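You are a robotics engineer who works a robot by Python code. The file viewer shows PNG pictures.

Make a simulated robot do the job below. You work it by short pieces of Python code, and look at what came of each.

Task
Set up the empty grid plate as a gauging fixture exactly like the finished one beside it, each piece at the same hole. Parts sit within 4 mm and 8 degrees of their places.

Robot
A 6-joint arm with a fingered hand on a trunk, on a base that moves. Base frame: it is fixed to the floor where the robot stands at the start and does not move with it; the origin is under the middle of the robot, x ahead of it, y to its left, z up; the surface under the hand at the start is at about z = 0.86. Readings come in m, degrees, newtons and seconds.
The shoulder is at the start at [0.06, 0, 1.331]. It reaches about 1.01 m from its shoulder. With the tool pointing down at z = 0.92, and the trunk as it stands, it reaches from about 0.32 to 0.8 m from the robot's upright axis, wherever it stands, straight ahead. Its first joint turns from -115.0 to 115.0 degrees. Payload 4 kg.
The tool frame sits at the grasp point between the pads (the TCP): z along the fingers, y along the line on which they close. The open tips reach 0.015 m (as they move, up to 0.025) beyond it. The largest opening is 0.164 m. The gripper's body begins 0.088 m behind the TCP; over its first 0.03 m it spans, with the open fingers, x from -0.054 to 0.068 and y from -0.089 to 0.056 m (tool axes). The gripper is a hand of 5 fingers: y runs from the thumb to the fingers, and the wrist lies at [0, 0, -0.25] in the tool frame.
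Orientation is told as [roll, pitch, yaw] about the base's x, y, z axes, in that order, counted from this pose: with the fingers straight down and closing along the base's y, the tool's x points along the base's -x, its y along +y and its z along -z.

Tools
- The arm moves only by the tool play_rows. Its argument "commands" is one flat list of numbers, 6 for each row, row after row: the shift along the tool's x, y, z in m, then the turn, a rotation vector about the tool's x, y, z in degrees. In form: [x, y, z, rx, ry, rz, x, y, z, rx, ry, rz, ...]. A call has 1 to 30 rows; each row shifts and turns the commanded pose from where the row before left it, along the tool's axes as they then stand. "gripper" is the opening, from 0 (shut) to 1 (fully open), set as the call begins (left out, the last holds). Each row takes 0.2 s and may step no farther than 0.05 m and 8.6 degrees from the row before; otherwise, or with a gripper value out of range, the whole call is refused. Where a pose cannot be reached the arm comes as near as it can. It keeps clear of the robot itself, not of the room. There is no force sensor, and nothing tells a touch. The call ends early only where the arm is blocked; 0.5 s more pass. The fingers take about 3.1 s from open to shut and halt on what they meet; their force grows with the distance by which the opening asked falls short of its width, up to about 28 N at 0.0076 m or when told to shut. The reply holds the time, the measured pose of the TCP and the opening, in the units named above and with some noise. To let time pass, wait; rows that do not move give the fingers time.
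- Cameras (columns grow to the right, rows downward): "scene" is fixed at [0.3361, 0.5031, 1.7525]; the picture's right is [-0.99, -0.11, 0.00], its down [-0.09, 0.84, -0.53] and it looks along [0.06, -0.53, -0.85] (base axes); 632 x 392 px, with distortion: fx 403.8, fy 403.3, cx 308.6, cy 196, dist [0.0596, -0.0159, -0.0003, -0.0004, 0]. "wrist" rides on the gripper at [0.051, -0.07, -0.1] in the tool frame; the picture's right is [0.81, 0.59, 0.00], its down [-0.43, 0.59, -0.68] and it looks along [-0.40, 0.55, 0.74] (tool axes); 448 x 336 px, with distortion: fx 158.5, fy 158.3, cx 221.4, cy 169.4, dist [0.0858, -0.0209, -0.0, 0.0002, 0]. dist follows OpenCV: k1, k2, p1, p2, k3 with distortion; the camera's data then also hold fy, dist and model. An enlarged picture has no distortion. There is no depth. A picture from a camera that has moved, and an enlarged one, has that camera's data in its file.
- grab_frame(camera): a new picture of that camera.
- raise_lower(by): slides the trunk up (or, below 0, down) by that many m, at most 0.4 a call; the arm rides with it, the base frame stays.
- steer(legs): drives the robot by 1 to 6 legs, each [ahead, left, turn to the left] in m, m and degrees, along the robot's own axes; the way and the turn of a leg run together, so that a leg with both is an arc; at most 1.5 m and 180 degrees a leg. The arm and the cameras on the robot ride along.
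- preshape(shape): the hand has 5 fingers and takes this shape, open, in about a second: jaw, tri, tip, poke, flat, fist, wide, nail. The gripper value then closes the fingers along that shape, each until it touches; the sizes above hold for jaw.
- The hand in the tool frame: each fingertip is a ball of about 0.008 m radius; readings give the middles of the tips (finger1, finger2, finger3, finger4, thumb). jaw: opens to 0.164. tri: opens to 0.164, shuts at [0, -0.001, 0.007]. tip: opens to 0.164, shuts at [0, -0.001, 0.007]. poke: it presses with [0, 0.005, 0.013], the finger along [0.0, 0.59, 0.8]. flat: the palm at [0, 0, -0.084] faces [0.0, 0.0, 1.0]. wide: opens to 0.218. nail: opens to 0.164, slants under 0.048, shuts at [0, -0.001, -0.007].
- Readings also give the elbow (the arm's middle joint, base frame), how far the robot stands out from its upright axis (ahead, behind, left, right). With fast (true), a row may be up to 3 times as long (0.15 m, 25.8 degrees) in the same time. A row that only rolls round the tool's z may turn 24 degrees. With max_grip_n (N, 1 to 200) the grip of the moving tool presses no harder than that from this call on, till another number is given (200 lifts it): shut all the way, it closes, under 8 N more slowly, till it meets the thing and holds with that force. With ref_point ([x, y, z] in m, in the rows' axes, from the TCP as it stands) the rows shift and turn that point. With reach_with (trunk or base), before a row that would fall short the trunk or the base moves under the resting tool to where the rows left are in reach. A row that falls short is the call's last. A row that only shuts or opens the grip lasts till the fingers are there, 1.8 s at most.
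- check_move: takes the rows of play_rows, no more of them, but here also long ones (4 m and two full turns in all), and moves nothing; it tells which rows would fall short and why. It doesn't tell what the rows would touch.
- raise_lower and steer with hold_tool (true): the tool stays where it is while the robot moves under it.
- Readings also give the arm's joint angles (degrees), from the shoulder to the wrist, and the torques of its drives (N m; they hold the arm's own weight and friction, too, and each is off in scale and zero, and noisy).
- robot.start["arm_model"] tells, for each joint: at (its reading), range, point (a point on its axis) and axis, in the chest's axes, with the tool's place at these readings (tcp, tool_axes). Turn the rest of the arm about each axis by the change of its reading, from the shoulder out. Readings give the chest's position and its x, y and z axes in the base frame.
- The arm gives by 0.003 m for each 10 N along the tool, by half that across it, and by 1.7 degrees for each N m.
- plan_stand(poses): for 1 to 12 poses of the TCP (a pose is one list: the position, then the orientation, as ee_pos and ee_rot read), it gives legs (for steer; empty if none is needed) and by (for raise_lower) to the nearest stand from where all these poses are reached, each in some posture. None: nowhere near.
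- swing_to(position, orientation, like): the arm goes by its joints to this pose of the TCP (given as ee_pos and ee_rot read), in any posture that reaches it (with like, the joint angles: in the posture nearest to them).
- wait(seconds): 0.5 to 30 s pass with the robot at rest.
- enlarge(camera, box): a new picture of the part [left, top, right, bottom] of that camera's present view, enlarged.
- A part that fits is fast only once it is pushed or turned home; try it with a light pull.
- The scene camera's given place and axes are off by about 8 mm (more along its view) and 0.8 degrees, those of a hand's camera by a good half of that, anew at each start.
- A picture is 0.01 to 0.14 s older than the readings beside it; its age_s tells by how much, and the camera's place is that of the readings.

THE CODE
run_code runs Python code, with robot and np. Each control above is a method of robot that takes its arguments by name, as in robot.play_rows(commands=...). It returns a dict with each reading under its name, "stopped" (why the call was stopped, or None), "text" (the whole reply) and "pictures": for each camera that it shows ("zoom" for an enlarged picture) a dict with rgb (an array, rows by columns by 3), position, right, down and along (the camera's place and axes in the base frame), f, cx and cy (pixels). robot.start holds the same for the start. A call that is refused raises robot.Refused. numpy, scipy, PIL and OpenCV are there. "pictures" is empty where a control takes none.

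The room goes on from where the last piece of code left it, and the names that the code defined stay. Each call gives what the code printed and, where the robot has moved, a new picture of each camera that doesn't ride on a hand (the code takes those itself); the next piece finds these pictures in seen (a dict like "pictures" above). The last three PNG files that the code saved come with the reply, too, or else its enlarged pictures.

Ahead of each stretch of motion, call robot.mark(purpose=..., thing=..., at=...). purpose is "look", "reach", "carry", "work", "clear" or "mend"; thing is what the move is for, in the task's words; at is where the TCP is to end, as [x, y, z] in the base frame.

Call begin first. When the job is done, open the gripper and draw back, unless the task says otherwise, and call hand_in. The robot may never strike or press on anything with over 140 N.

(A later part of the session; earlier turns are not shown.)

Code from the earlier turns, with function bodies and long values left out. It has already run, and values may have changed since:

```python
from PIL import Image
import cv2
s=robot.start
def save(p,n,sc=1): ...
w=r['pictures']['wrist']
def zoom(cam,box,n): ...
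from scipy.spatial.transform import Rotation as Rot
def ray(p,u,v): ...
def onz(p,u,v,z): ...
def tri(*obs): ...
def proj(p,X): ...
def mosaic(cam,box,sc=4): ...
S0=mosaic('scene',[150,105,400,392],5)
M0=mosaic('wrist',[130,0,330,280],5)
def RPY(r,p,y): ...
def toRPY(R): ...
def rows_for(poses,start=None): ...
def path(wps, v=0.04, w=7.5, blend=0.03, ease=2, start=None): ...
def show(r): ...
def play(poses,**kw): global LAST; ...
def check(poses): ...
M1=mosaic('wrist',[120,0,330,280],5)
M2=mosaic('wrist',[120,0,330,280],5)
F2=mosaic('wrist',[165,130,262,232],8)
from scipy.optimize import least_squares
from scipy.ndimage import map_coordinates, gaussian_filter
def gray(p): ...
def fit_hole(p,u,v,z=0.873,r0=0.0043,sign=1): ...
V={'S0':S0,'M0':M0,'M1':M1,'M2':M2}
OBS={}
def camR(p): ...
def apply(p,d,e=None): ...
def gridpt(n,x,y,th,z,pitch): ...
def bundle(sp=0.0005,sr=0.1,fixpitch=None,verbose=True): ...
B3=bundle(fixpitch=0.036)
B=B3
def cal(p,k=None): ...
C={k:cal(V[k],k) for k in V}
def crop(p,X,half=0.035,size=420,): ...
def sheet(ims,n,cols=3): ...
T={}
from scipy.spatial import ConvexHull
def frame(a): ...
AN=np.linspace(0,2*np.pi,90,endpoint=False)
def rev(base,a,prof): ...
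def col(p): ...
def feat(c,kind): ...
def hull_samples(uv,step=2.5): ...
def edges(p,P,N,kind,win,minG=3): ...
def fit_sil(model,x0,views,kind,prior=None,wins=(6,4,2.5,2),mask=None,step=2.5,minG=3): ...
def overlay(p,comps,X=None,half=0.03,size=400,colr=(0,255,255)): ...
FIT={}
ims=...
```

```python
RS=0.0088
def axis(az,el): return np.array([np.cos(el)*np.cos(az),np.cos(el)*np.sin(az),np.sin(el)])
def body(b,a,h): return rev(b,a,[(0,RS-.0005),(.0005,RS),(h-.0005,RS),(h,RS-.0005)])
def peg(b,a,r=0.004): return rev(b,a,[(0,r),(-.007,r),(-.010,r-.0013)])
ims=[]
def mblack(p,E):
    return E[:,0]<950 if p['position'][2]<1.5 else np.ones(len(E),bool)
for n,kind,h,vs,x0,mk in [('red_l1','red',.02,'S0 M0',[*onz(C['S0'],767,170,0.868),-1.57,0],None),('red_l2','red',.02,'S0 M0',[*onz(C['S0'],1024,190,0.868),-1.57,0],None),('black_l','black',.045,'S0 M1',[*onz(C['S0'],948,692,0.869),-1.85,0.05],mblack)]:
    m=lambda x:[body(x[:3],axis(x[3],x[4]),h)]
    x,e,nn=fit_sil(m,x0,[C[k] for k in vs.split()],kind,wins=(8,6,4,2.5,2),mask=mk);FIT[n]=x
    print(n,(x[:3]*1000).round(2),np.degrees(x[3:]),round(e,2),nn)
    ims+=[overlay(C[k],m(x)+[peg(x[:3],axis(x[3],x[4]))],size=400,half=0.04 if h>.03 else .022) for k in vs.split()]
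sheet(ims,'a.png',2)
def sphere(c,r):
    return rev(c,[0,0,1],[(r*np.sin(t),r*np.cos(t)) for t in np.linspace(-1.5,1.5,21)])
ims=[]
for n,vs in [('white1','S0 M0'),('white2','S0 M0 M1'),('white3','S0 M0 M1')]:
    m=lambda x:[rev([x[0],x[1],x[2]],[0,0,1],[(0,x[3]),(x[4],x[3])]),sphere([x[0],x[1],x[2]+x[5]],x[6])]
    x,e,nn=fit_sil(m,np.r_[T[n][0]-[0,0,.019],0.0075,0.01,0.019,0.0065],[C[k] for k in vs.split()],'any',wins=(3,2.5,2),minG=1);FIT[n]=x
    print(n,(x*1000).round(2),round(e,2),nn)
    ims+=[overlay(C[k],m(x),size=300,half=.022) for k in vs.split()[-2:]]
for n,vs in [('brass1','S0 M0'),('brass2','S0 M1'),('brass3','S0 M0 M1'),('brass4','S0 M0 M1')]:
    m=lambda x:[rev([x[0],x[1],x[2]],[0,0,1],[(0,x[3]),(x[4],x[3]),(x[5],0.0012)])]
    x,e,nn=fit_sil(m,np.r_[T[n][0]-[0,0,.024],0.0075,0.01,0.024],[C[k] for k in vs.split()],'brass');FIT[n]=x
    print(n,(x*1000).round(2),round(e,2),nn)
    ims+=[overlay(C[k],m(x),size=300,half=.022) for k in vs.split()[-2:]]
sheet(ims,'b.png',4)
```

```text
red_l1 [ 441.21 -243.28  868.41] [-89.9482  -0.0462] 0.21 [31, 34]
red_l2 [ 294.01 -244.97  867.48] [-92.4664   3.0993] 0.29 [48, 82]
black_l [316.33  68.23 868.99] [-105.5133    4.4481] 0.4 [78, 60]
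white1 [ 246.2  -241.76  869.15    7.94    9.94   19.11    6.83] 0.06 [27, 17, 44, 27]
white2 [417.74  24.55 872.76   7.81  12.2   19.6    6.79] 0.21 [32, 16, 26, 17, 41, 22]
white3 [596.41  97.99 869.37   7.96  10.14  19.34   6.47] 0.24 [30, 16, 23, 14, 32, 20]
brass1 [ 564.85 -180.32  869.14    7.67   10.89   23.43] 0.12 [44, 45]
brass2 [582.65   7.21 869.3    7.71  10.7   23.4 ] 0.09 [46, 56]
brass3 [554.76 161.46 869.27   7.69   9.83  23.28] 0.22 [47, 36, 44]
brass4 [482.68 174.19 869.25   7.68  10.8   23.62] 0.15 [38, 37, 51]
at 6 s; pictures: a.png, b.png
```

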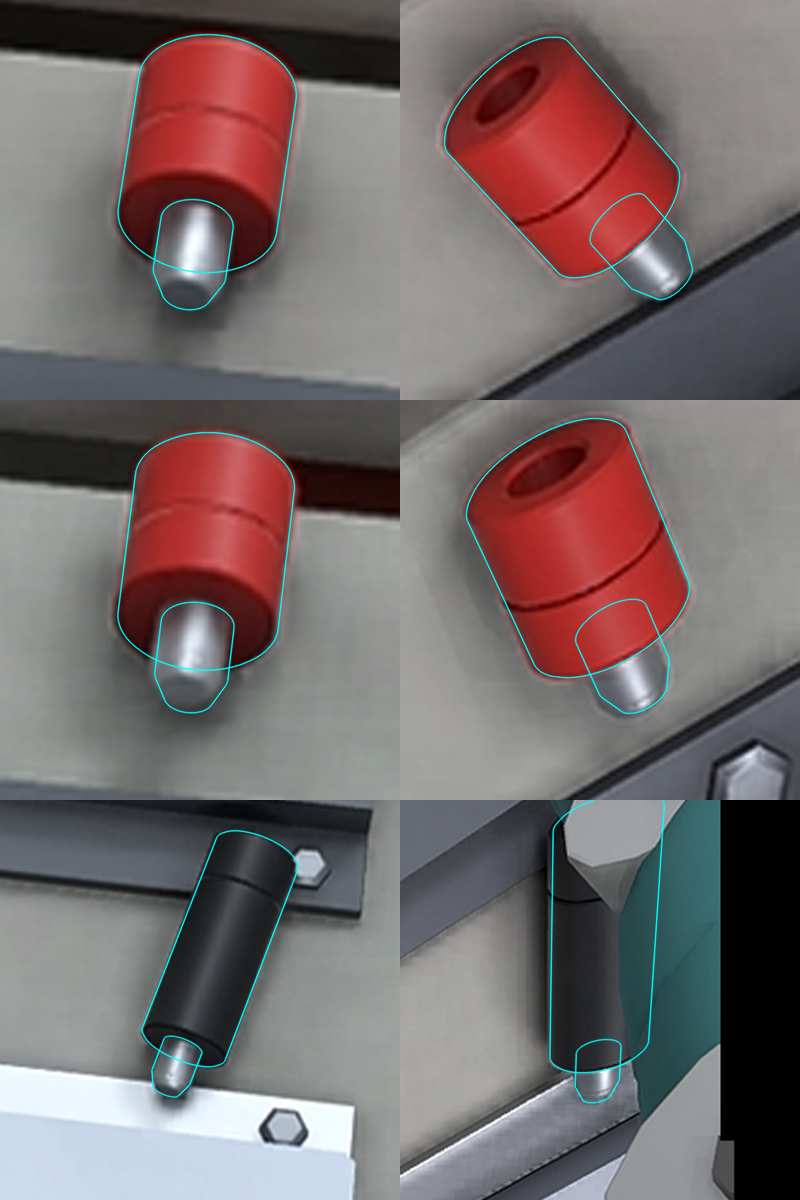

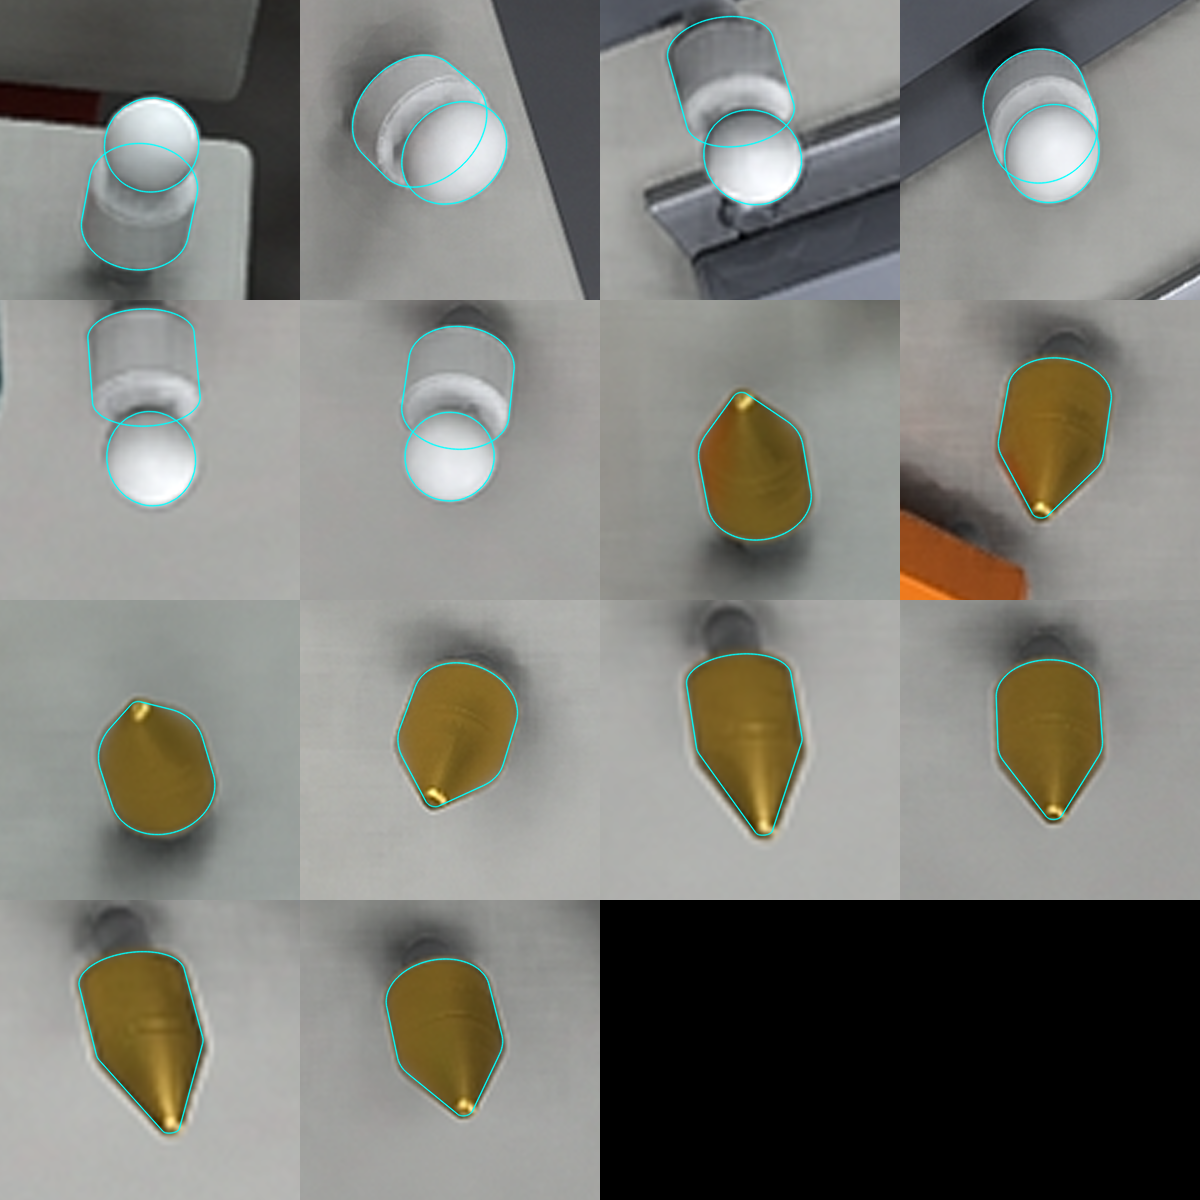

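```python
def prism(c,th,poly,wd):
    a=np.array([np.cos(th),np.sin(th),0]);b=np.array([-np.sin(th),np.cos(th),0])
    return np.array([np.array(c)+a*u+b*s*wd/2+[0,0,z] for u,z in poly for s in(-1,1)])
def vblock(c,th,L=0.054,Wd=0.016,Hh=0.024,vb=0.007,vw=0.017):
    return [prism(c,th,[(0,0),(s*L/2,0),(s*L/2,Hh),(s*vw,Hh),(0,vb)],Wd) for s in(-1,1)]
ims=[]
def midv(a,b,z): 
    A=onz(C['S0'],*a,z);Bq=onz(C['S0'],*b,z);return (A+Bq)/2,np.arctan2(*(A-Bq)[[1,0]]),np.linalg.norm(A-Bq)
for n,(a,b) in dict(v1=((565,133),(637,121)),v2=((272,404),(316,461))).items():
    c,th,L=midv(a,b,0.893);print(c,np.degrees(th),L)
    m=lambda x:vblock(x[:3],x[3],*x[4:])
    x,e,nn=fit_sil(m,[c[0],c[1],0.869,th,.054,.016,.024,.007,.017],[C['S0'],C['M0']],'yellow',wins=(8,6,4,2.5,2),step=1.5);FIT[n]=x
    print(n,(x[:3]*1000).round(2),np.degrees(x[3]),(x[4:]*1000).round(1),round(e,2),nn)
    ims+=[overlay(C[k],m(x),size=400,half=.045) for k in('S0','M0')]
def bar(c,th,L=0.128,Wd=0.018,Hh=0.012,ch=0.003):
    a=np.array([np.cos(th),np.sin(th),0]);b=np.array([-np.sin(th),np.cos(th),0])
    return [np.array([np.array(c)+a*u*s+b*v*t+[0,0,z] for s in(-1,1) for t in(-1,1) for u,v in[(L/2,Wd/2-ch),(L/2-ch,Wd/2)] for z in(0,Hh)])]
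c=(T['bar1'][0]+T['bar2'][0])/2;d=T['bar2'][0]-T['bar1'][0]
m=lambda x:bar(x[:3],x[3],*x[4:])
x,e,nn=fit_sil(m,[c[0],c[1],.869,np.arctan2(d[1],d[0]),.128,.018,.012,.003],[C['S0'],C['M0']],'orange',wins=(8,6,4,2.5,2),step=1.5);FIT['bar']=x
print('bar',(x[:3]*1000).round(2),np.degrees(x[3]),(x[4:]*1000).round(1),round(e,2),nn)
ims+=[overlay(C[k],m(x),size=400,half=.08) for k in('S0','M0')]
def shaft(c,th,L=0.126,r=0.008,rc=0.0115,pc=0.04,wc=0.005):
    a=np.array([np.cos(th),np.sin(th),0])
    return [rev(c,a,[(-L/2,r),(L/2,r)]),rev(c,a,[(pc-wc/2,rc),(pc+wc/2,rc)]),rev(c,a,[(-pc-wc/2,rc),(-pc+wc/2,rc)])]
c,th,L=midv((237,270),(113,136),0.8705);print(c,np.degrees(th),L)
m=lambda x:shaft(x[:3],x[3],*x[4:])
x,e,nn=fit_sil(m,[*c,th,L,.008,.0115,.04,.005],[C['S0'],C['M0']],'any',wins=(4,3,2),step=1.5,minG=1.5,mask=lambda p,E:E[:,0]>(135 if p['position'][2]<1.5 else 0));FIT['shaft']=x
print('shaft',(x[:3]*1000).round(2),np.degrees(x[3]),(x[4:]*1000).round(1),round(e,2),nn)
ims+=[overlay(C[k],m(x),size=400,half=.07) for k in('S0','M0')]
sheet(ims,'a.png',4)
# finished fixture overlay
pl=B['pl'];fg=lambda n:gridpt(n,*B['fp'],pl[3],pl[4]);G=lambda n:gridpt(n,*B['pl'])
F2c=apply(F2,B['dw'],B['ev']['M2']);up=np.array([0,0,1.])
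comps=[]
for n,hs in dict(F1=[.03],F3=[.02,.03],E4=[.045,.02],B4=[.045,.02],C3=[.02],A3=[.03]).items():
    z=0
    for h in hs: comps.append(body(fg(n)+up*z,up,h));z+=h
for n,z in dict(F1=.03,A3=.03,D4=.077,C4=.077).items(): comps.append(rev(fg(n)+up*z,up,[(0,.00775),(.0105,.00775),(.0235,.0012)]))
for n,z in dict(F3=.05,E2=0,C3=.02).items(): comps+= [rev(fg(n)+up*z,up,[(0,.00775),(.0105,.00775)]),sphere(fg(n)+up*(z+.0192),.0068)]
for r_ in 'AD': comps+=vblock((fg(r_+'1')+fg(r_+'2'))/2,pl[2],*FIT['v1'][4:])
comps+=bar((fg('B4')+fg('E4'))/2+up*.065,pl[2]+np.pi/2,*FIT['bar'][4:])
cs=(fg('A1')+fg('D2'))/2
m=lambda x:shaft(x[:3],x[3],*x[4:])
x,e,nn=fit_sil(m,[*(cs+up*.0185),pl[2]+np.pi/2,*FIT['shaft'][4:]],[F2c],'any',wins=(8,6,4,3),prior=lambda x:np.r_[(x[0]-cs[0])/1e-4,(x[4]-FIT['shaft'][4])/1e-4]);print('fin shaft',(x[:3]-cs)*1000,np.degrees(x[3]),x[4:]*1000)
comps+=m(x)
Image.fromarray(overlay(F2c,comps,X=fg('C3')+[0,0,.02],half=0.13,size=1200)).save('b.png')
```

```text
[ 0.5353 -0.2499  0.893 ] 18.57901153134037 0.04120184824385392
v1 [ 534.35 -245.54  869.08] 19.838965813635152 [53.4 15.8 23.9  3.  15.4] 0.22 [85, 87, 85, 102]
[ 0.6587 -0.0303  0.893 ] -45.76010116433709 0.044079106988992464
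v2 [659.71 -29.18 869.21] -47.846715715103585 [53.5 15.1 23.9  7.6 15.5] 0.2 [63, 80, 80, 81]
bar [ 621.03 -210.4   868.99] 104.60625762681327 [127.4  17.3  12.1   2.8] 0.03 [286, 332]
[ 0.7722 -0.1889  0.8705] 137.75773167548704 0.13010781879396358
shaft [ 771.89 -188.83  871.16] 137.75463377899902 [131.4   7.9  11.8  40.5   5.9] 0.14 [126, 36, 37, 68, 23, 0]
fin shaft [-0.2024 -1.6678 21.104 ] 88.72804541691536 [131.4119   7.9471  11.9207  40.1858   4.6143]
at 6 s; pictures: a.png, b.png
```

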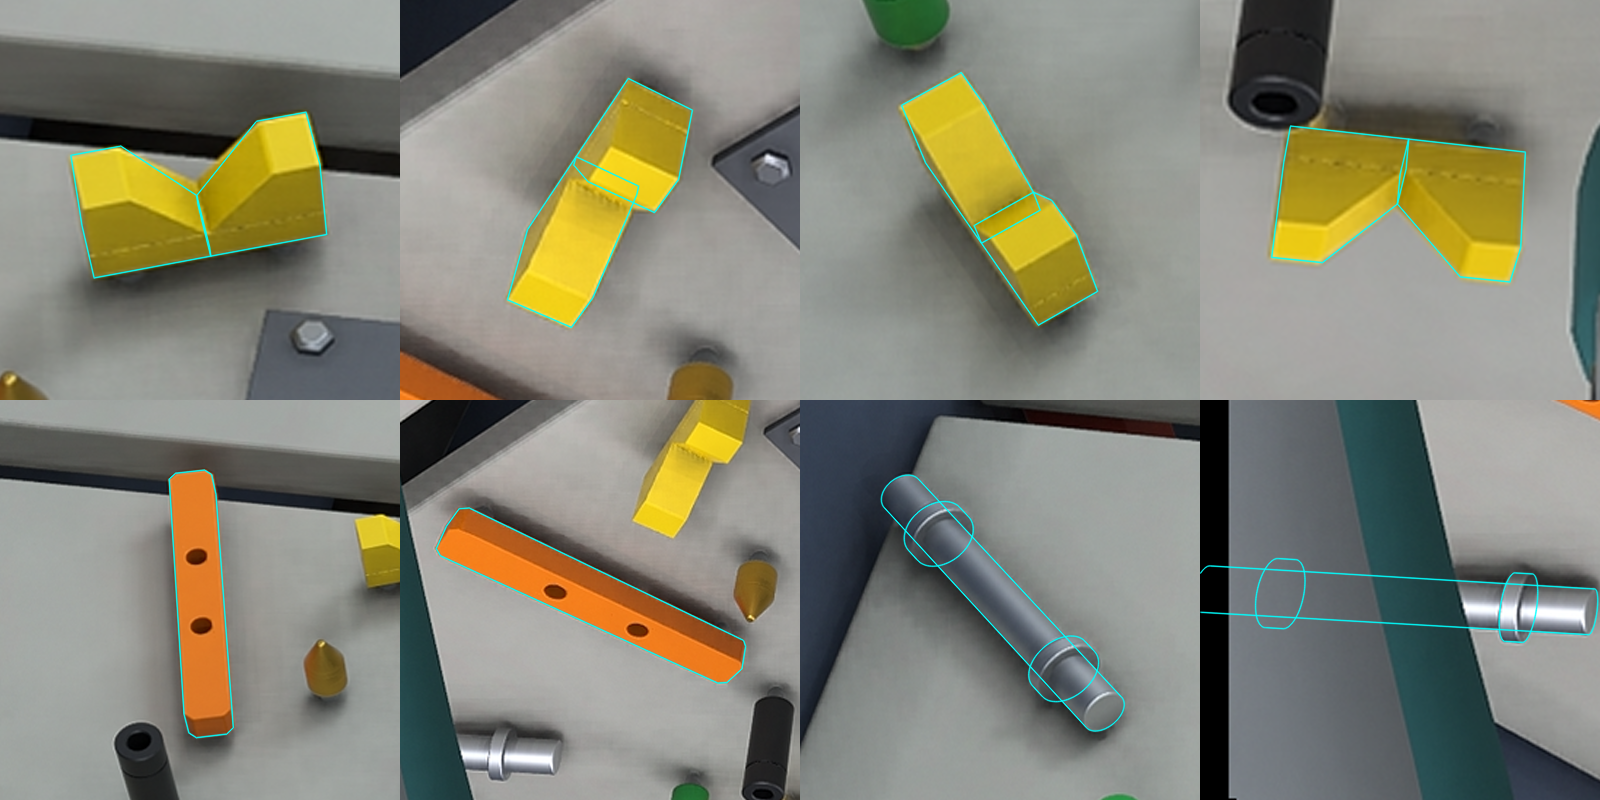

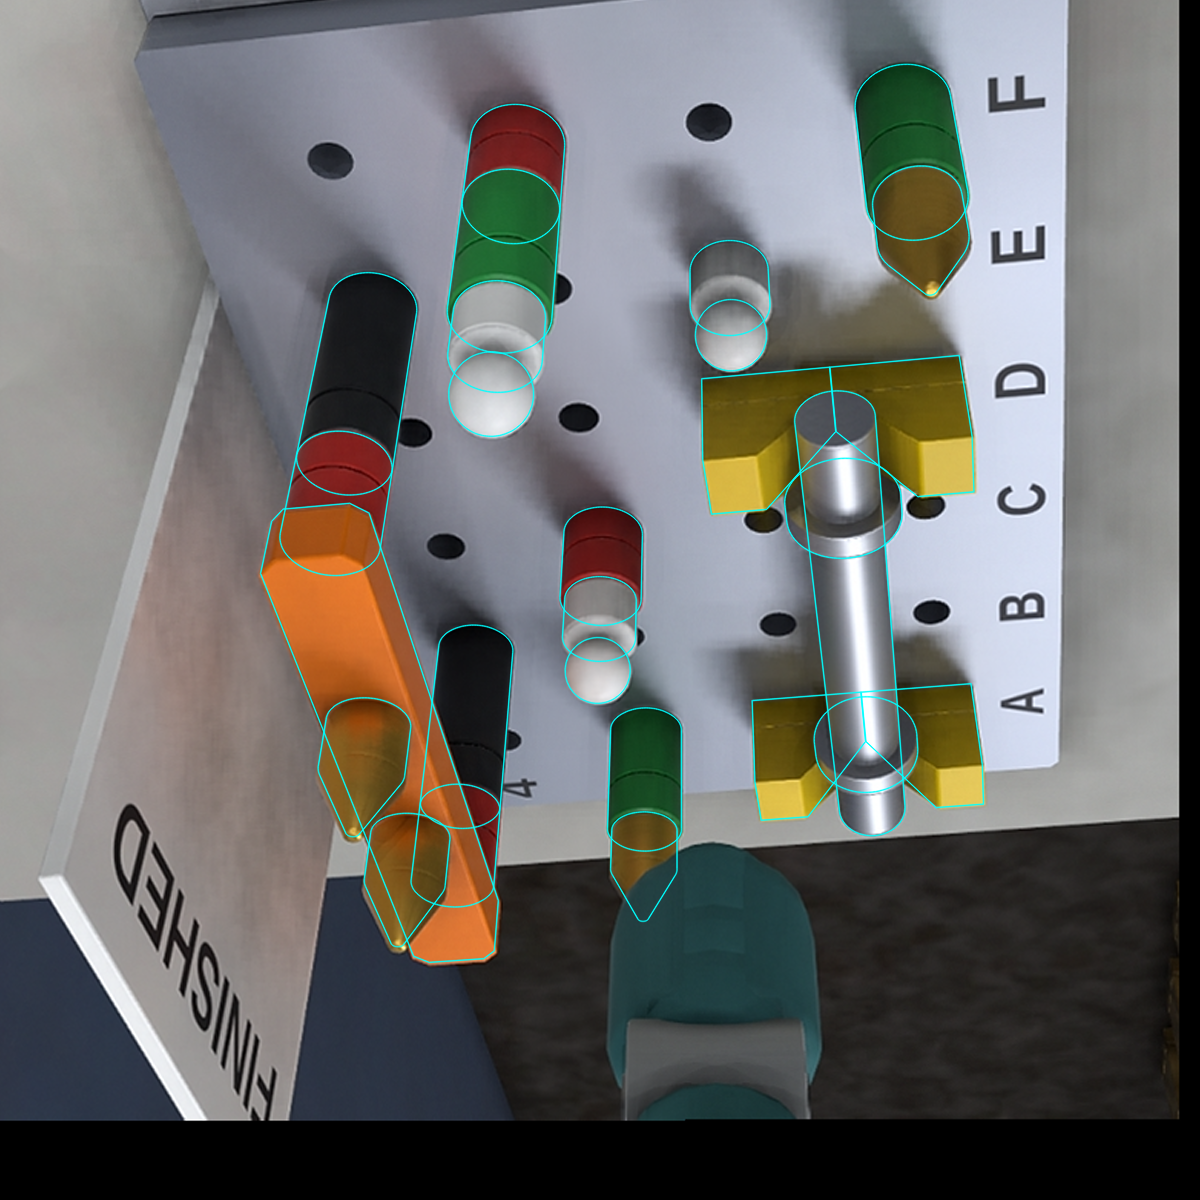

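```python
SJ=mosaic('scene',[235,255,385,392],5)
robot.mark(purpose='reach',thing='black standoff',at=[0.31,0.045,0.875])
r=robot.preshape(shape='tip');print(r['text'])
ST=mosaic('scene',[225,255,395,392],5)
wt=robot.grab_frame(camera='wrist')['pictures']['wrist']
save(SJ,'a.png');save(ST,'b.png');save(wt,'c.png',2)
```

```text
clock: 6.8
ee_pos: [0.3597, 0.3012, 1.0718]
ee_rot: [0.1, 0.1, 28.1]
finger_gap: 0.1639
shape: tip
fingertips: [[0.1088, -0.0345, -0.0068], [0.0528, 0.0727, 0.0075], [-0.0529, 0.0732, 0.0073], [-0.1094, -0.0352, -0.0071], [0.0005, -0.0902, 0.0073]]
joint angles: [-44.8, 22.4, 0.0, 124.7, 0.3, 32.8, -73.5]
joint torques: [-0.96, -16.16, 0.35, -7.14, -0.05, 0.16, 0.02]
elbow: [0.1813, 0.1209, 1.6427]
trunk travel left (down, up): [-0.859, 0.131]
robot x, y, heading: [0.0019, -0.0019, -0.2]
stands out: [0.485, 0.308, 0.4, 0.308]
chest position: [0.0016, 0.004, 1.3308]
chest axes: [[1.0, 0.0, -0.0008], [0.0, 1.0, -0.002], [0.0008, 0.002, 1.0]]
at 7 s; pictures: scene, a.png, b.png, c.png
```

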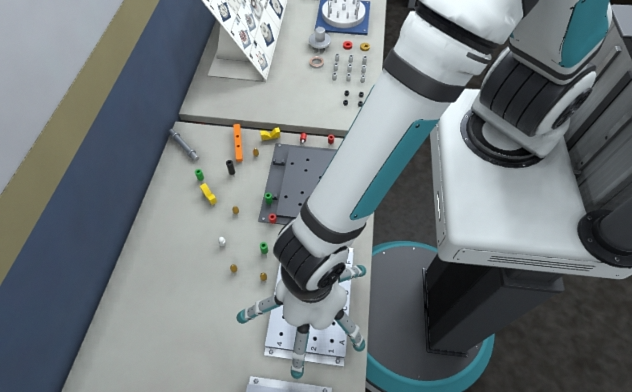

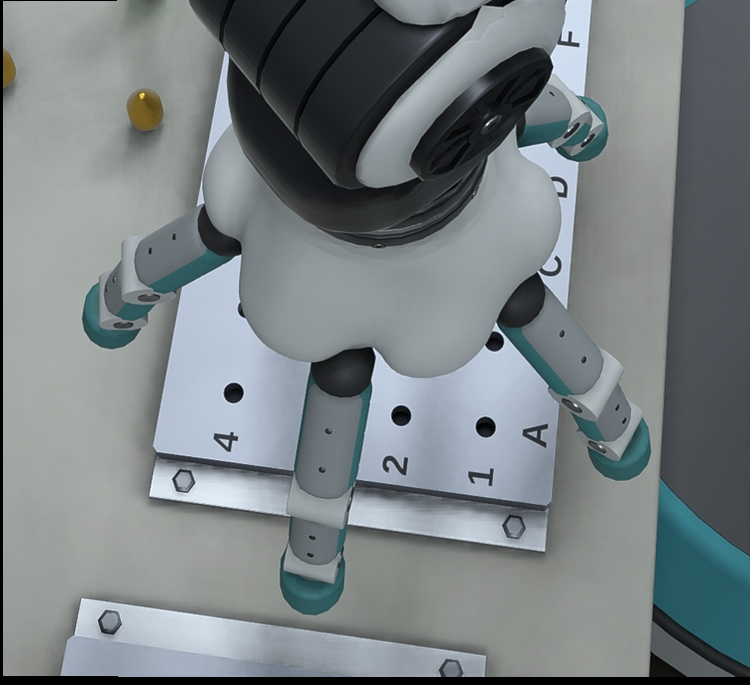

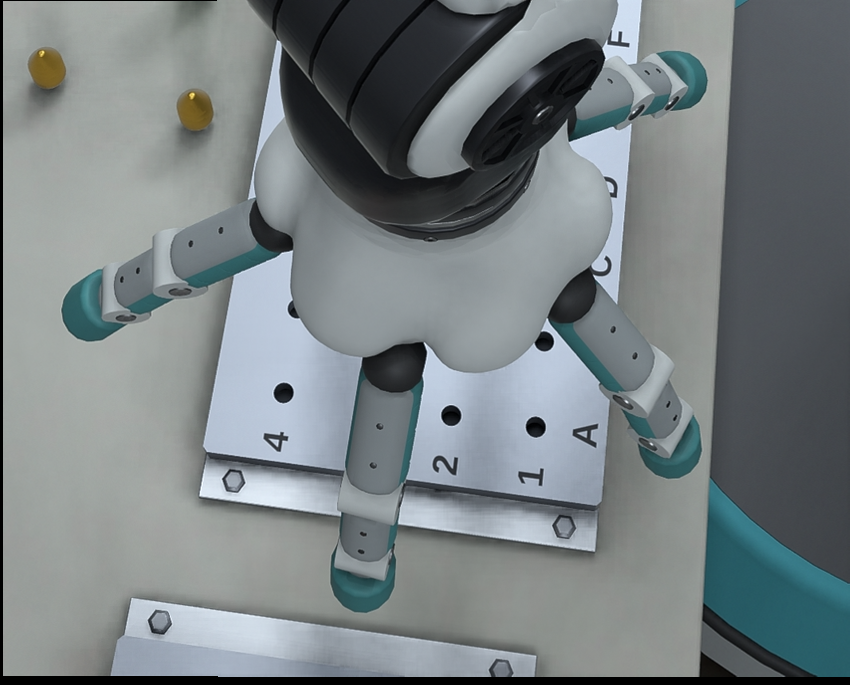

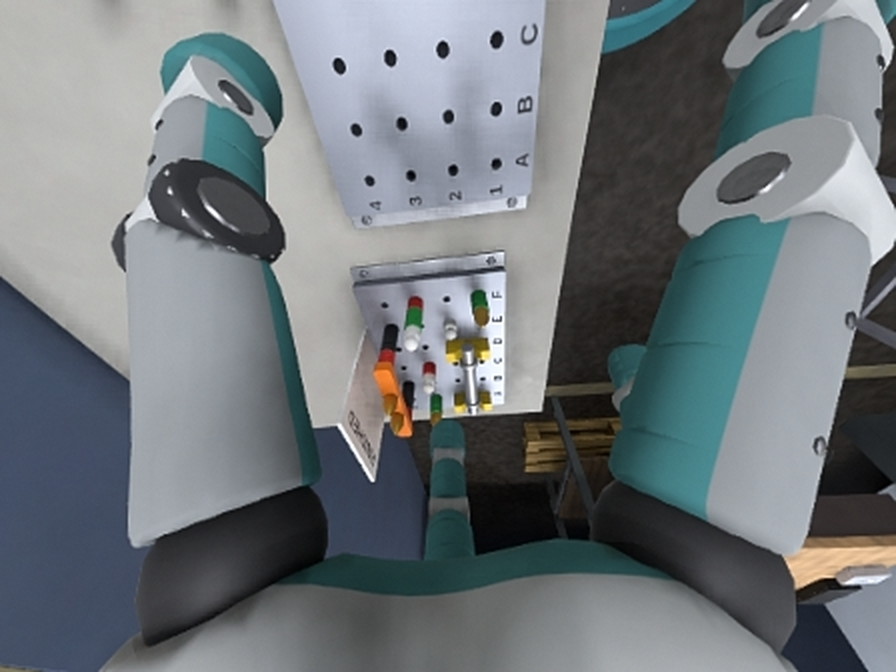

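```python
sc0=apply(s['pictures']['scene'],B['ds']);w0=apply(w,B['dw'],B['ev']['M0']);wtc=apply(wt,B['dw'])
# table far edge
for p_,pts in ((C['S0'],[(133,92),(5,400)]),(C['M1'],[(190,1052),(594,1288)]),(C['M0'],[(150,1093),(610,1347)]),(sc0,[(63,390)])):
    print([onz(p_,*q,0.859) for q in pts])
print('near edge',[onz(C['S0'],*q,0.859) for q in [(1138,190),(1075,1420)]],'-y edge',[onz(C['S0'],*q,0.859) for q in [(140,88),(700,143),(1130,184)]])
print('other table',[onz(C['S0'],*q,0.859) for q in [(152,47),(1141,144)]],tri((C['S0'],1141,144),(C['M0'],828,275)))
def plane(p,a,b):
    o,d1=ray(p,*a);_,d2=ray(p,*b);n=np.cross(d1,d2);n/=np.linalg.norm(n);return n,n@o
save(s['pictures']['scene'],'a.png',2)
WL=mosaic('wrist',[0,110,200,336],3);save(WL,'b.png')
SO=mosaic('scene',[170,0,400,130],4);save(SO,'c.png')
```

```text
[array([ 0.8246, -0.2768,  0.859 ]), array([ 0.8307, -0.0546,  0.859 ])]
[array([0.8329, 0.1438, 0.859 ]), array([0.8457, 0.6725, 0.859 ])]
[array([ 0.8282, -0.1005,  0.859 ]), array([0.8459, 0.6663, 0.859 ])]
[array([0.8391, 0.4403, 0.859 ])]
near edge [array([ 0.2287, -0.2648,  0.859 ]), array([0.2415, 0.3818, 0.859 ])] -y edge [array([ 0.8213, -0.2804,  0.859 ]), array([ 0.4835, -0.2732,  0.859 ]), array([ 0.2334, -0.2688,  0.859 ])]
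other table [array([ 0.8234, -0.3134,  0.859 ]), array([ 0.2277, -0.2997,  0.859 ])] (array([ 0.227 , -0.3024,  0.8561]), [0.0003, 0.0003])
at 7 s; pictures: a.png, b.png, c.png
```

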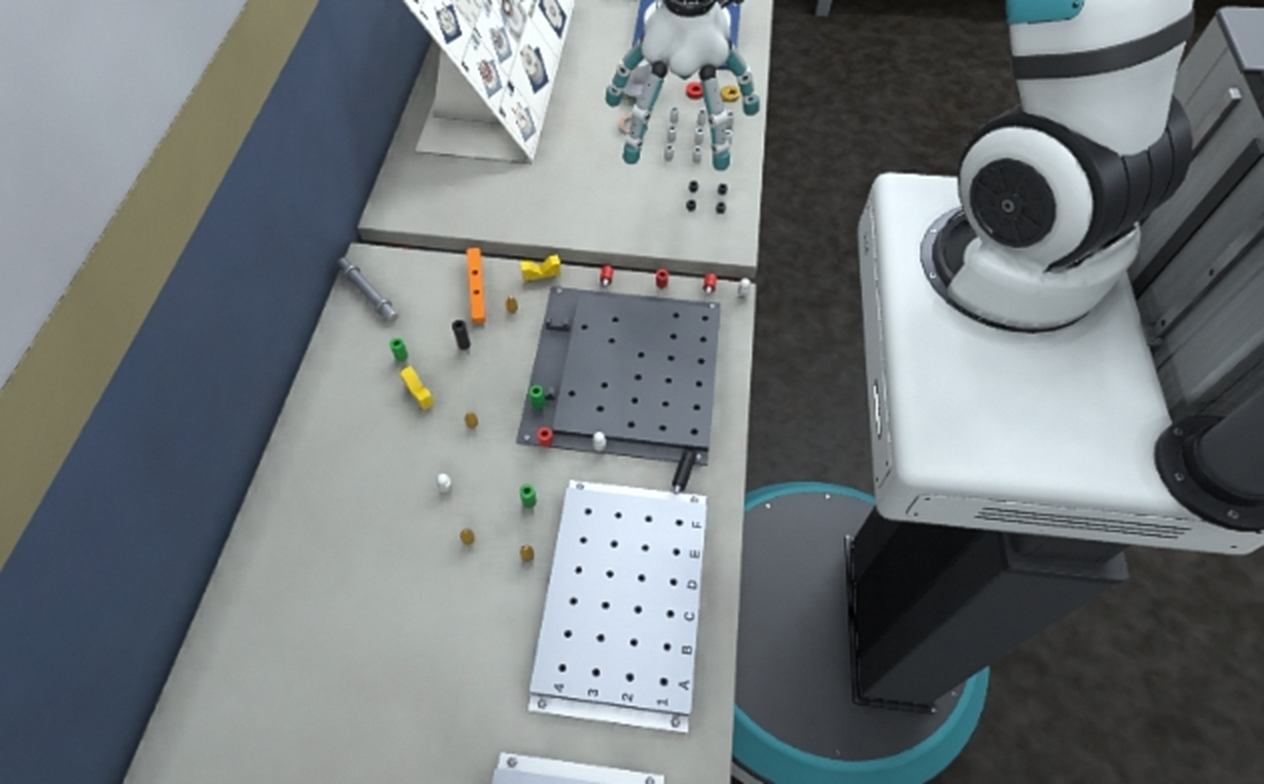

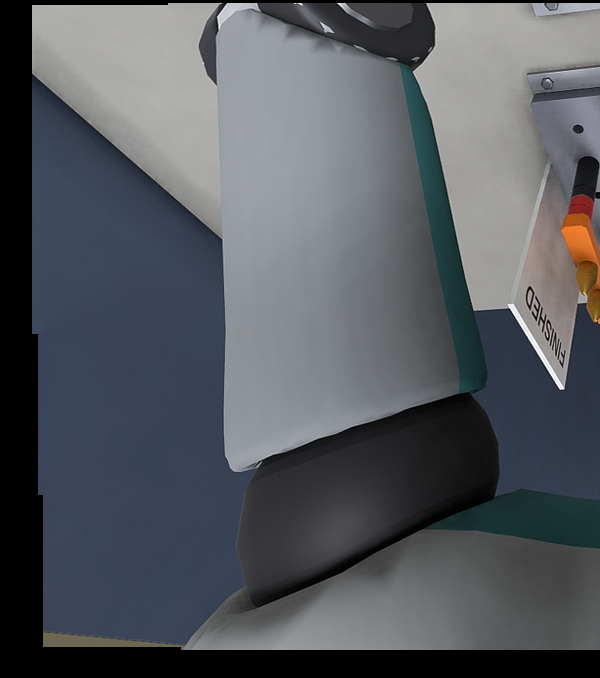

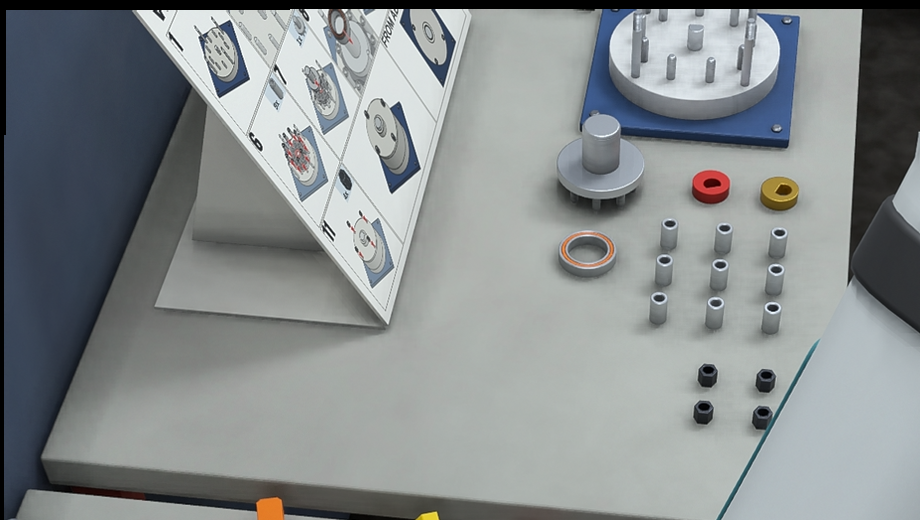

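```python
def stripe(p,cols,rows,horizontal=False):
    f=feat(col(p),'yellow');out=[]
    for c_ in cols:
        v=f[rows[0]:rows[1],c_];g=np.gradient(v);k=np.argmax(g if not horizontal else -g);k=min(max(k,1),len(g)-2);a,b,c=np.abs(g[k-1:k+2]);out.append((c_,rows[0]+k+0.5*(a-c)/(a-2*b+c),g[k]))
    return np.array(out)
WLc=apply(WL,B['dw'])
a=stripe(WLc,range(50,170,10),(615,647));print(a[:,1].round(1))
b=stripe(sc0,range(5,155,10),(0,300),True);print(b[:,1].round(1))
a0=stripe(w0,range(2,50,4),(300,335));print(a0[:,1].round(1))
th=B['pl'][2];ax=np.array([np.cos(th),np.sin(th),0]);ay=np.array([-np.sin(th),np.cos(th),0])
def lines2d(p,pts):
    L=[]
    for u,v,_ in pts:
        o,d=ray(p,u,v);L.append((o@ax,o[2],np.degrees(np.arctan2(d[2],d@ax))))
    return np.array(L)
for p_,pts in((WLc,a),(sc0,b),(w0,a0)): L=lines2d(p_,pts);print(L[0,:2],L[:,2].round(2))
La=np.median(lines2d(WLc,a),0);Lb=np.median(lines2d(sc0,b),0);Lc=np.median(lines2d(w0,a0),0)
for A_ in(La,Lc):
    ta,tb=np.tan(np.radians([A_[2],Lb[2]]));xw=(Lb[1]-A_[1]+ta*A_[0]-tb*Lb[0])/(ta-tb);print('wall',xw,A_[1]+ta*(xw-A_[0]),'table edge',np.array([0.8307,-0.0546,0])@ax)
SOc=apply(SO,B['ds'])
print('stand',onz(SOc,388,326,.858),onz(SOc,156,306,.858),'nuts',onz(SOc,703,412,.865),onz(SOc,762,417,.865),'sleeves',onz(SOc,658,298,.88),onz(SOc,771,308,.88),'ring',onz(SOc,587,250,.865))
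print('sign',tri((F2c,65/1.6,1052/1.6),(apply(WL,B['dw']),510,305)))
```

```text
[632.  632.8 633.9 634.8 635.8 636.7 637.7 638.7 639.7 640.5 641.6 642.6]
[276.  258.3 241.5 224.  206.5 189.6 171.3 153.8 136.2 117.8  99.1  81.2  63.3  44.4  26.4]
[316.2 316.8 317.2 317.8 318.2 318.7 319.  319.5 319.9 320.4 320.7 321.1]
[0.3449 1.1721] [-3.99 -4.   -4.   -4.   -4.   -4.   -4.   -4.   -4.   -4.02 -4.01 -4.01]
[0.3282 1.7599] [-50.65 -50.63 -50.66 -50.66 -50.66 -50.7  -50.67 -50.68 -50.7  -50.67 -50.64 -50.66 -50.69 -50.66 -50.7 ]
[0.3151 1.1867] [-5.24 -5.23 -5.25 -5.22 -5.24 -5.23 -5.24 -5.23 -5.23 -5.22 -5.22 -5.22]
wall 0.8382832427035298 1.1375652742318734 table edge 0.8316918977635803
wall 0.8371359051001576 1.1389652052891122 table edge 0.8316918977635803
stand [ 0.5865 -0.4832  0.858 ] [ 0.7776 -0.4865  0.858 ] nuts [ 0.3293 -0.4074  0.865 ] [ 0.2842 -0.4069  0.865 ] sleeves [ 0.3726 -0.5133  0.88  ] [ 0.2831 -0.5111  0.88  ] ring [ 0.4358 -0.582   0.865 ]
sign (array([0.6181, 0.7101, 0.8323]), [0.0002, 0.0002])
at 7 s; pictures: none, as the robot has not moved
```

```python
Rtc=np.array([[0.81,0.59,0],[-0.43,0.59,-0.68],[-0.40,0.55,0.74]])
# nominal camera in tool frame from readings
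Rt=RPY(*s['ee_rot']);print(Rt.T@(w['position']-s['ee_pos']),(Rt.T@camR(w)).T)
for M in(M1,M2):
    Rt=RPY(*M['ee'][1]);print(Rt.T@(M['position']-M['ee'][0]),(Rt.T@camR(M)).T.round(4).tolist())
az=np.radians(-54);pc=np.array([0.051,-0.070,-0.1])
Rs=[RPY(*M['ee'][1]).T@camR(M) for M in(M0,M1,M2)];RC=Rot.from_matrix(Rs).mean().as_matrix()
PC=np.mean([RPY(*M['ee'][1]).T@(M['position']-M['ee'][0]) for M in(M0,M1,M2)],0);print(PC,RC.T)
def intool(p):
    q=dict(p);q.update(position=PC,right=RC[:,0],down=RC[:,1],along=RC[:,2]);return apply(q,B['dw'])
def onplane(p,u,v,azd,off):
    a=np.radians(azd);er=np.array([np.cos(a),np.sin(a),0]);n=np.array([-np.sin(a),np.cos(a),0])
    o,d=ray(p,u,v);X=o+d*(off-o@n)/(d@n);return np.array([X@er,X[2]])
wT=intool(w)
for nm,(u,v),azd,off in [('tPIP',(222,197),-90,.0095),('tDIP',(238,99),-90,.009),('1PIP',(688,200),-18,-.0095),('1DIP',(663,98),-18,-.009),('tbase',(235,560),-90,0),('1base',(690,560),-18,0)]:
    print(nm,onplane(wT,u/2-.25,v/2-.25,azd,off))
im=cv2.resize(w['rgb'],None,fx=3,fy=3,interpolation=cv2.INTER_CUBIC)
for t_ in s['fingertips']:
    uv=proj(wT,sphere(t_,0.008))*3+1;h=uv[ConvexHull(uv).vertices];cv2.polylines(im,[h.round().astype(np.int32)],True,(255,255,0),1,cv2.LINE_AA)
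Image.fromarray(im).save('a.png')
```

```text
[ 0.051  -0.0683 -0.1016] [[ 0.8092  0.5875  0.0011]
 [-0.4311  0.5951 -0.6782]
 [-0.3992  0.5483  0.7349]]
[ 0.0507 -0.0705 -0.101 ] [[0.8078, 0.5894, 0.0013], [-0.4328, 0.5946, -0.6776], [-0.4002, 0.5468, 0.7354]]
[ 0.0499 -0.0695 -0.1013] [[0.808, 0.5891, -0.002], [-0.4338, 0.5926, -0.6787], [-0.3987, 0.5493, 0.7344]]
[ 0.0505 -0.0694 -0.1013] [[ 0.8084  0.5887  0.0002]
 [-0.4325  0.5941 -0.6782]
 [-0.3993  0.5481  0.7349]]
tPIP [ 0.0743 -0.0459]
tDIP [ 0.0854 -0.016 ]
1PIP [ 0.0742 -0.0482]
1DIP [ 0.0853 -0.0174]
tbase [ 0.0453 -0.0876]
1base [ 0.0472 -0.0879]
at 7 s; pictures: a.png
```

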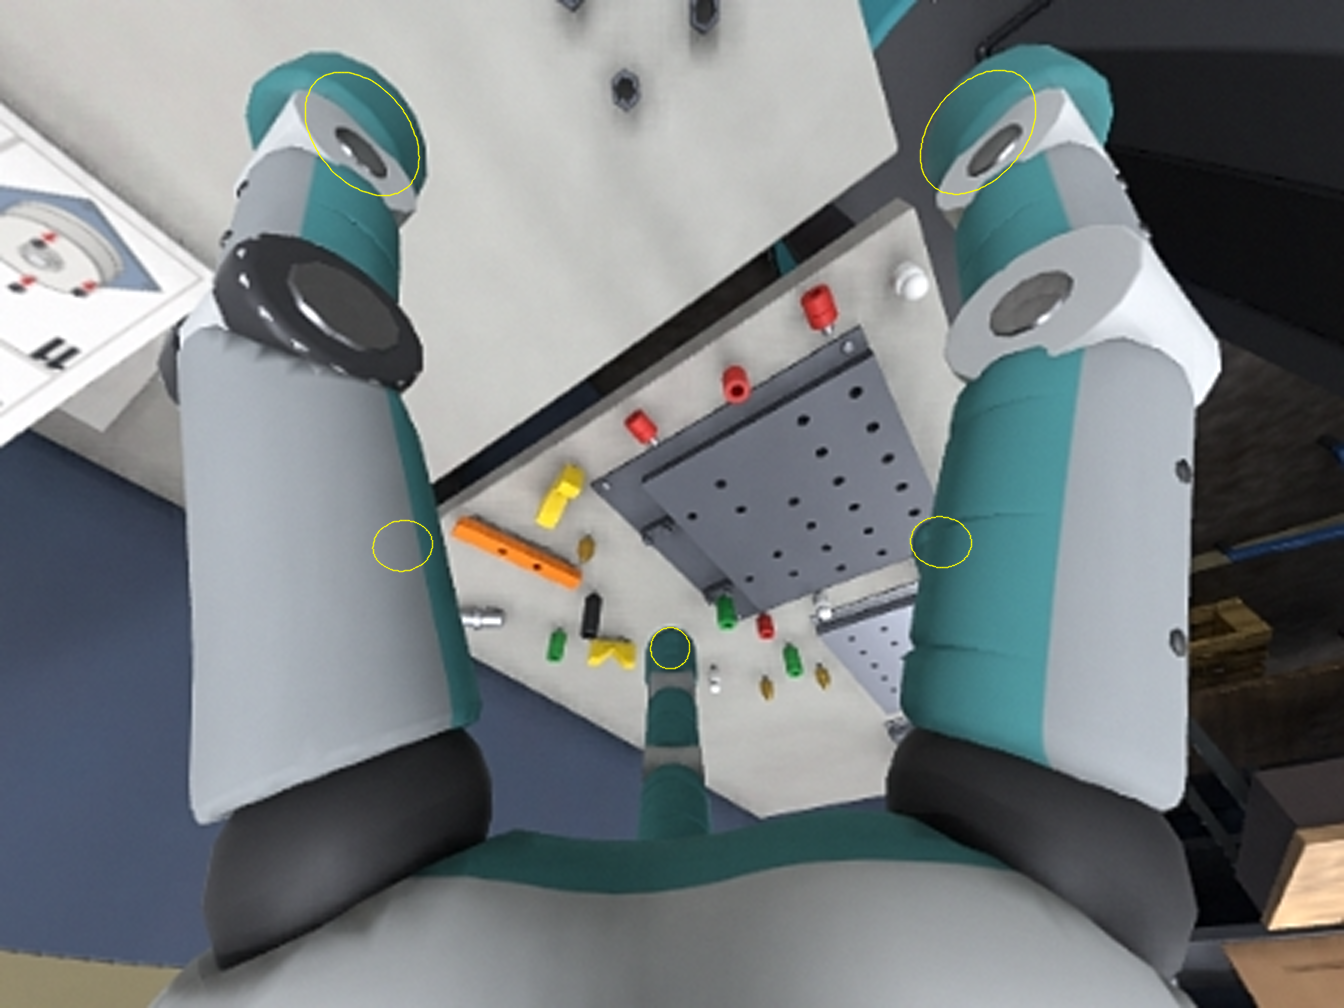

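```python
from scipy.optimize import fsolve
from functools import lru_cache
ZT=0.859
LK=np.array([0.061,0.0322,0.0242]);AZ=np.radians([-18,54,126,198,-90])
@lru_cache(None)
def chain(r,z):
    def fk(q):
        a=np.array([q[0],q[0]-q[1],q[0]-2*q[1]]);return np.vstack([[0.046,-0.101],np.array([0.046,-0.101])+np.cumsum(np.stack([LK*np.sin(a),LK*np.cos(a)],1),0)])
    q=least_squares(lambda q:fk(q)[-1]-[r,z],[0.3,0.4],bounds=([-1,0],[2,2])).x;J=fk(q)
    P=[];Rr=[]
    for i,(ra,rb) in enumerate([(.012,.012),(.012,.0105),(.0105,.009)]):
        for t in np.linspace(0,1,9 if i==0 else 6)[1:]: P.append(J[i]*(1-t)+J[i+1]*t);Rr.append(ra*(1-t)+rb*t)
    return np.array(P),np.array(Rr)
def hand(rad,shape='tip'):
    rad=np.broadcast_to(rad,5);P=[];Rr=[];L=[]
    for i,a in enumerate(AZ):
        c,rr=chain(0.1145,-0.007) if(shape!='jaw' and i in(0,3)) else chain(round(float(rad[i]),4),0.007)
        P.append(np.stack([c[:,0]*np.cos(a),c[:,0]*np.sin(a),c[:,1]],1));Rr.append(rr);L+=[f'f{i+1}' if i<4 else 'th']*len(rr)
    ring=[(0.04*np.cos(a),0.04*np.sin(a),z) for a in np.linspace(0,6.28,12,endpoint=False) for z in(-.105,-.125)]
    P.append(ring);Rr.append([.02]*len(ring));L+=['palm']*len(ring)
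    P.append([(0,0,z) for z in(-.15,-.18,-.21,-.25)]);Rr.append([.045,.045,.055,.06]);L+=['wrist']*4
    P.append([(0.053,-0.073,-0.106),(0.057,-0.078,-0.12),(0.045,-0.062,-0.14),(0.03,-0.042,-0.16)]);Rr.append([.018,.018,.015,.015]);L+=['cam']*4
    return np.vstack(P),np.concatenate(Rr),L
# world: name -> ('cyl',base,axis,h,r) or ('box',centre,th,half)
def sd_cyl(P,b,a,h,r):
    d=P-b;t=d@a;q=np.stack([np.linalg.norm(d-np.outer(t,a),axis=1)-r,np.abs(t-h/2)-h/2],1);return np.linalg.norm(np.maximum(q,0),axis=1)+np.minimum(q.max(1),0)
def sd_box(P,c,th,hf):
    q=np.abs((P-c)@Rot.from_euler('z',th).as_matrix())-hf;return np.linalg.norm(np.maximum(q,0),axis=1)+np.minimum(q.max(1),0)
WORLD={}
def addbox(n,c,th,hf): WORLD[n]=('box',np.array(c,float),th,np.array(hf,float))
def addcyl(n,b,h,r,a=(0,0,1)): WORLD[n]=('cyl',np.array(b,float),np.array(a,float),h,r)
addbox('table',[0.535,0.0,ZT-.02],th,[.301,1.0,.02]);addbox('wall',ax*1.0375+[0,0,1],th,[.2,2,1])
pc_=(G('A1')+G('F4'))/2;addbox('plate',pc_+[-.003,0.003,-.008],th,[.08,.115,.008]);addbox('pflange',pc_+[-.003,0.003,-.013],th,[.08,.134,.003])
for n,q in dict(rack=[(700,213),(1052,245),(1024,595),(633,550)]).items():
    c4=np.array([onz(C['S0'],*u,0.874) for u in q]);print(c4);addbox('rack',np.r_[c4.mean(0)[:2],0.8665],th,[np.ptp(c4@ax)/2,np.ptp(c4@ay)/2,.0075])
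c4=np.array([onz(C['S0'],*u,0.863) for u in [(630,194),(1052,236),(1019,637),(543,583)]]);addbox('rflange',np.r_[c4.mean(0)[:2],0.861],th,[np.ptp(c4@ax)/2,np.ptp(c4@ay)/2,.002])
for i,q in enumerate([(645,283),(612,455)]): addbox(f'cradle{i}',onz(C['S0'],*q,0.875)*[1,1,0]+[0,0,.872],th,[.018,.006,.012])
addbox('nuts',[.306,-.425,.864],th,[.032,.028,.006]);addbox('sleeves',[.33,-.56,.872],th,[.06,.06,.014]);addbox('stand',[.70,-.70,1.0],th,[.13,.225,.2])
addbox('finished',fg('C3')+[-.018,-.018,.045],th,[.11,.125,.065])
for n in FIT:
    x=FIT[n]
    if n in('red_s1','red_s2','green1','green2','green3','black_s'): h={'r':.02,'g':.03,'b':.045}[n[0]];addcyl(n,[x[0],x[1],x[2]-h-.01],h+.01,RS)
    elif n[:5] in('white','brass'): addcyl(n,[x[0],x[1],x[2]-.01],.035,.00775)
    elif n in('red_l1','red_l2','black_l'): addcyl(n,x[:3],.02 if n[0]=='r' else .045,RS,axis(x[3],x[4]))
    elif n in('v1','v2'): addbox(n,x[:3]+[0,0,.007],x[3],[.027,.008,.017])
    elif n=='bar': addbox(n,x[:3]+[0,0,.001],x[3],[.064,.009,.011])
    elif n=='shaft': a_=axis(x[3],0);addcyl(n,x[:3]-a_*.066,.132,.012,a_)
def clear(p,R,rad,shape='tip',skip=(),world=None,top=3):
    P,Rr,L=hand(rad,shape);P=P@R.T+p;out=[]
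    for n,o in (world or WORLD).items():
        if n in skip: continue
        d=(sd_cyl if o[0]=='cyl' else sd_box)(P,*o[1:])-Rr;k=d.argmin();out.append((round(float(d[k])*1000,1),n,L[k]))
    return sorted(out)[:top]
AM=s['arm_model'];JI=[0,1,3,4,5,6]
def FK(q,chest=(0,0,1.3312)):
    Rm=np.eye(3);t=np.zeros(3);pts=[]
    for i in JI:
        pt=Rm@np.array(AM['point'][i])+t;a=Rm@np.array(AM['axis'][i]);a/=np.linalg.norm(a);pts.append(pt+chest)
        Q=Rot.from_rotvec(a*np.radians(q[i]-AM['at'][i])).as_matrix();Rm=Q@Rm;t=Q@(t-pt)+pt
    return Rm@np.array(AM['tcp'])+t+chest,Rm@np.array(AM['tool_axes']).T,np.array(pts)
def IK(p,R,q0=None,chest=(0,0,1.3312)):
    if q0 is None:
        wp=p-0.25*R[:,2];j1=-np.degrees(np.arctan2(wp[1],wp[0]-.06));q0=[j1,25,0,120,0,35,((-j1-toRPY(R)[2]-90+180)%360)-180]
    def res(x):
        q=np.zeros(7);q[JI]=x;a,b,_=FK(q,chest);return np.r_[(a-p)*10,Rot.from_matrix(b.T@R).as_rotvec()]
    f=least_squares(res,np.array(q0,float)[JI]);q=np.zeros(7);q[JI]=f.x
    rg=np.array(AM['range']);m=np.minimum(q-rg[:,0],rg[:,1]-q)[JI].min()
    return q.round(1),round(float(m),1),round(float(np.abs(f.fun).max()),4)
print(FK(r['joint angles'])[0],r['ee_pos'])
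def Rlean(az,tilt,low):
    # wrist leans toward azimuth az; 'low' = tool azimuth that is on the low side
    return Rot.from_rotvec(np.radians(tilt)*np.array([-np.sin(az),np.cos(az),0])).as_matrix()@RPY(0,0,np.degrees(az)-(180-low))
PIN=np.array([0,0.0231,0.007])
for n,d in(('black_l',.037),('red_l1',.013),('red_l2',.013)):
    x=FIT[n];pp=x[:3]+axis(x[3],x[4])*d+[0,0,.001]
    for t_ in(35,45,55):
        R=Rlean(x[3],t_,90);p=pp-R@PIN;print(n,t_,toRPY(R).round(),IK(p,R),clear(p,R,0.036,skip=[n],top=4))
```

```text
[[ 0.4742 -0.2095  0.874 ]
 [ 0.2772 -0.2077  0.874 ]
 [ 0.2817  0.0136  0.874 ]
 [ 0.4787  0.0091  0.874 ]]
[0.359  0.2991 1.0748] [0.3597, 0.3012, 1.0718]
black_l 35 [-35.   0. 164.] (array([ 23.3,  56.5,   0. , 140.9, 106.7,  36.4, -29.9]), 6.1, 0.0) [(-10.4, 'rack', 'f2'), (-2.6, 'rflange', 'f2'), (1.4, 'table', 'f2'), (13.6, 'white2', 'f1')]
black_l 45 [-45.   0. 164.] (array([ 32. ,  61.2,   0. , 136.8,  92.3,  42.7, -25.9]), 10.2, 0.0) [(-13.5, 'rack', 'f2'), (-3.4, 'rflange', 'f2'), (0.6, 'table', 'f2'), (17.4, 'white2', 'f1')]
black_l 55 [-55.   0. 164.] (array([ 39. ,  66.7,   0. , 131.4,  80. ,  49.7, -21.9]), 15.6, 0.0) [(-17.4, 'rack', 'f2'), (-6.4, 'rflange', 'f2'), (-2.4, 'table', 'f2'), (22.0, 'white2', 'f1')]
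red_l1 35 [ -35.    0. -180.] (array([45.2, 65.4,  0. , 89.7, 29.4, 55.2, 21.2]), 25.8, 0.0) [(-2.1, 'table', 'f2'), (16.6, 'v1', 'f1'), (20.3, 'rack', 'th'), (25.3, 'rflange', 'f2')]
red_l1 45 [ -45.    0. -180.] (array([47.8, 71.5,  0. , 80.8, 30.8, 67.6, 19.8]), 13.4, 0.0) [(-2.9, 'table', 'f2'), (19.3, 'v1', 'f1'), (24.6, 'rflange', 'f2'), (28.4, 'rack', 'th')]
red_l1 55 [ -55.    0. -180.] (array([49.9, 78.6,  0. , 70.7, 32.3, 80.1, 19.5]), 0.9, 0.0) [(-5.9, 'table', 'f2'), (23.3, 'v1', 'f1'), (23.8, 'rflange', 'f2'), (33.7, 'red_s1', 'f4')]
red_l2 35 [-35.   0. 178.] (array([ 59.4,  59.2,   0. , 108.2,  25.7,  46.1,   9.6]), 34.9, 0.0) [(-2.3, 'table', 'f2'), (16.1, 'white1', 'f3'), (20.2, 'rack', 'th'), (30.4, 'rflange', 'f3')]
red_l2 45 [-45.   0. 178.] (array([61.8, 64.8,  0. , 99.8, 25. , 58.7,  9.2]), 22.3, 0.0) [(-3.1, 'table', 'f2'), (15.7, 'white1', 'f3'), (29.0, 'rack', 'th'), (29.7, 'rflange', 'f3')]
red_l2 55 [-55.   0. 178.] (array([63.6, 71.3,  0. , 90.7, 24.7, 71.1,  9.1]), 9.9, 0.0) [(-6.1, 'table', 'f2'), (15.3, 'white1', 'f3'), (28.8, 'rflange', 'f3'), (31.9, 'red_s1', 'f2')]
at 7 s; pictures: none, as the robot has not moved
```

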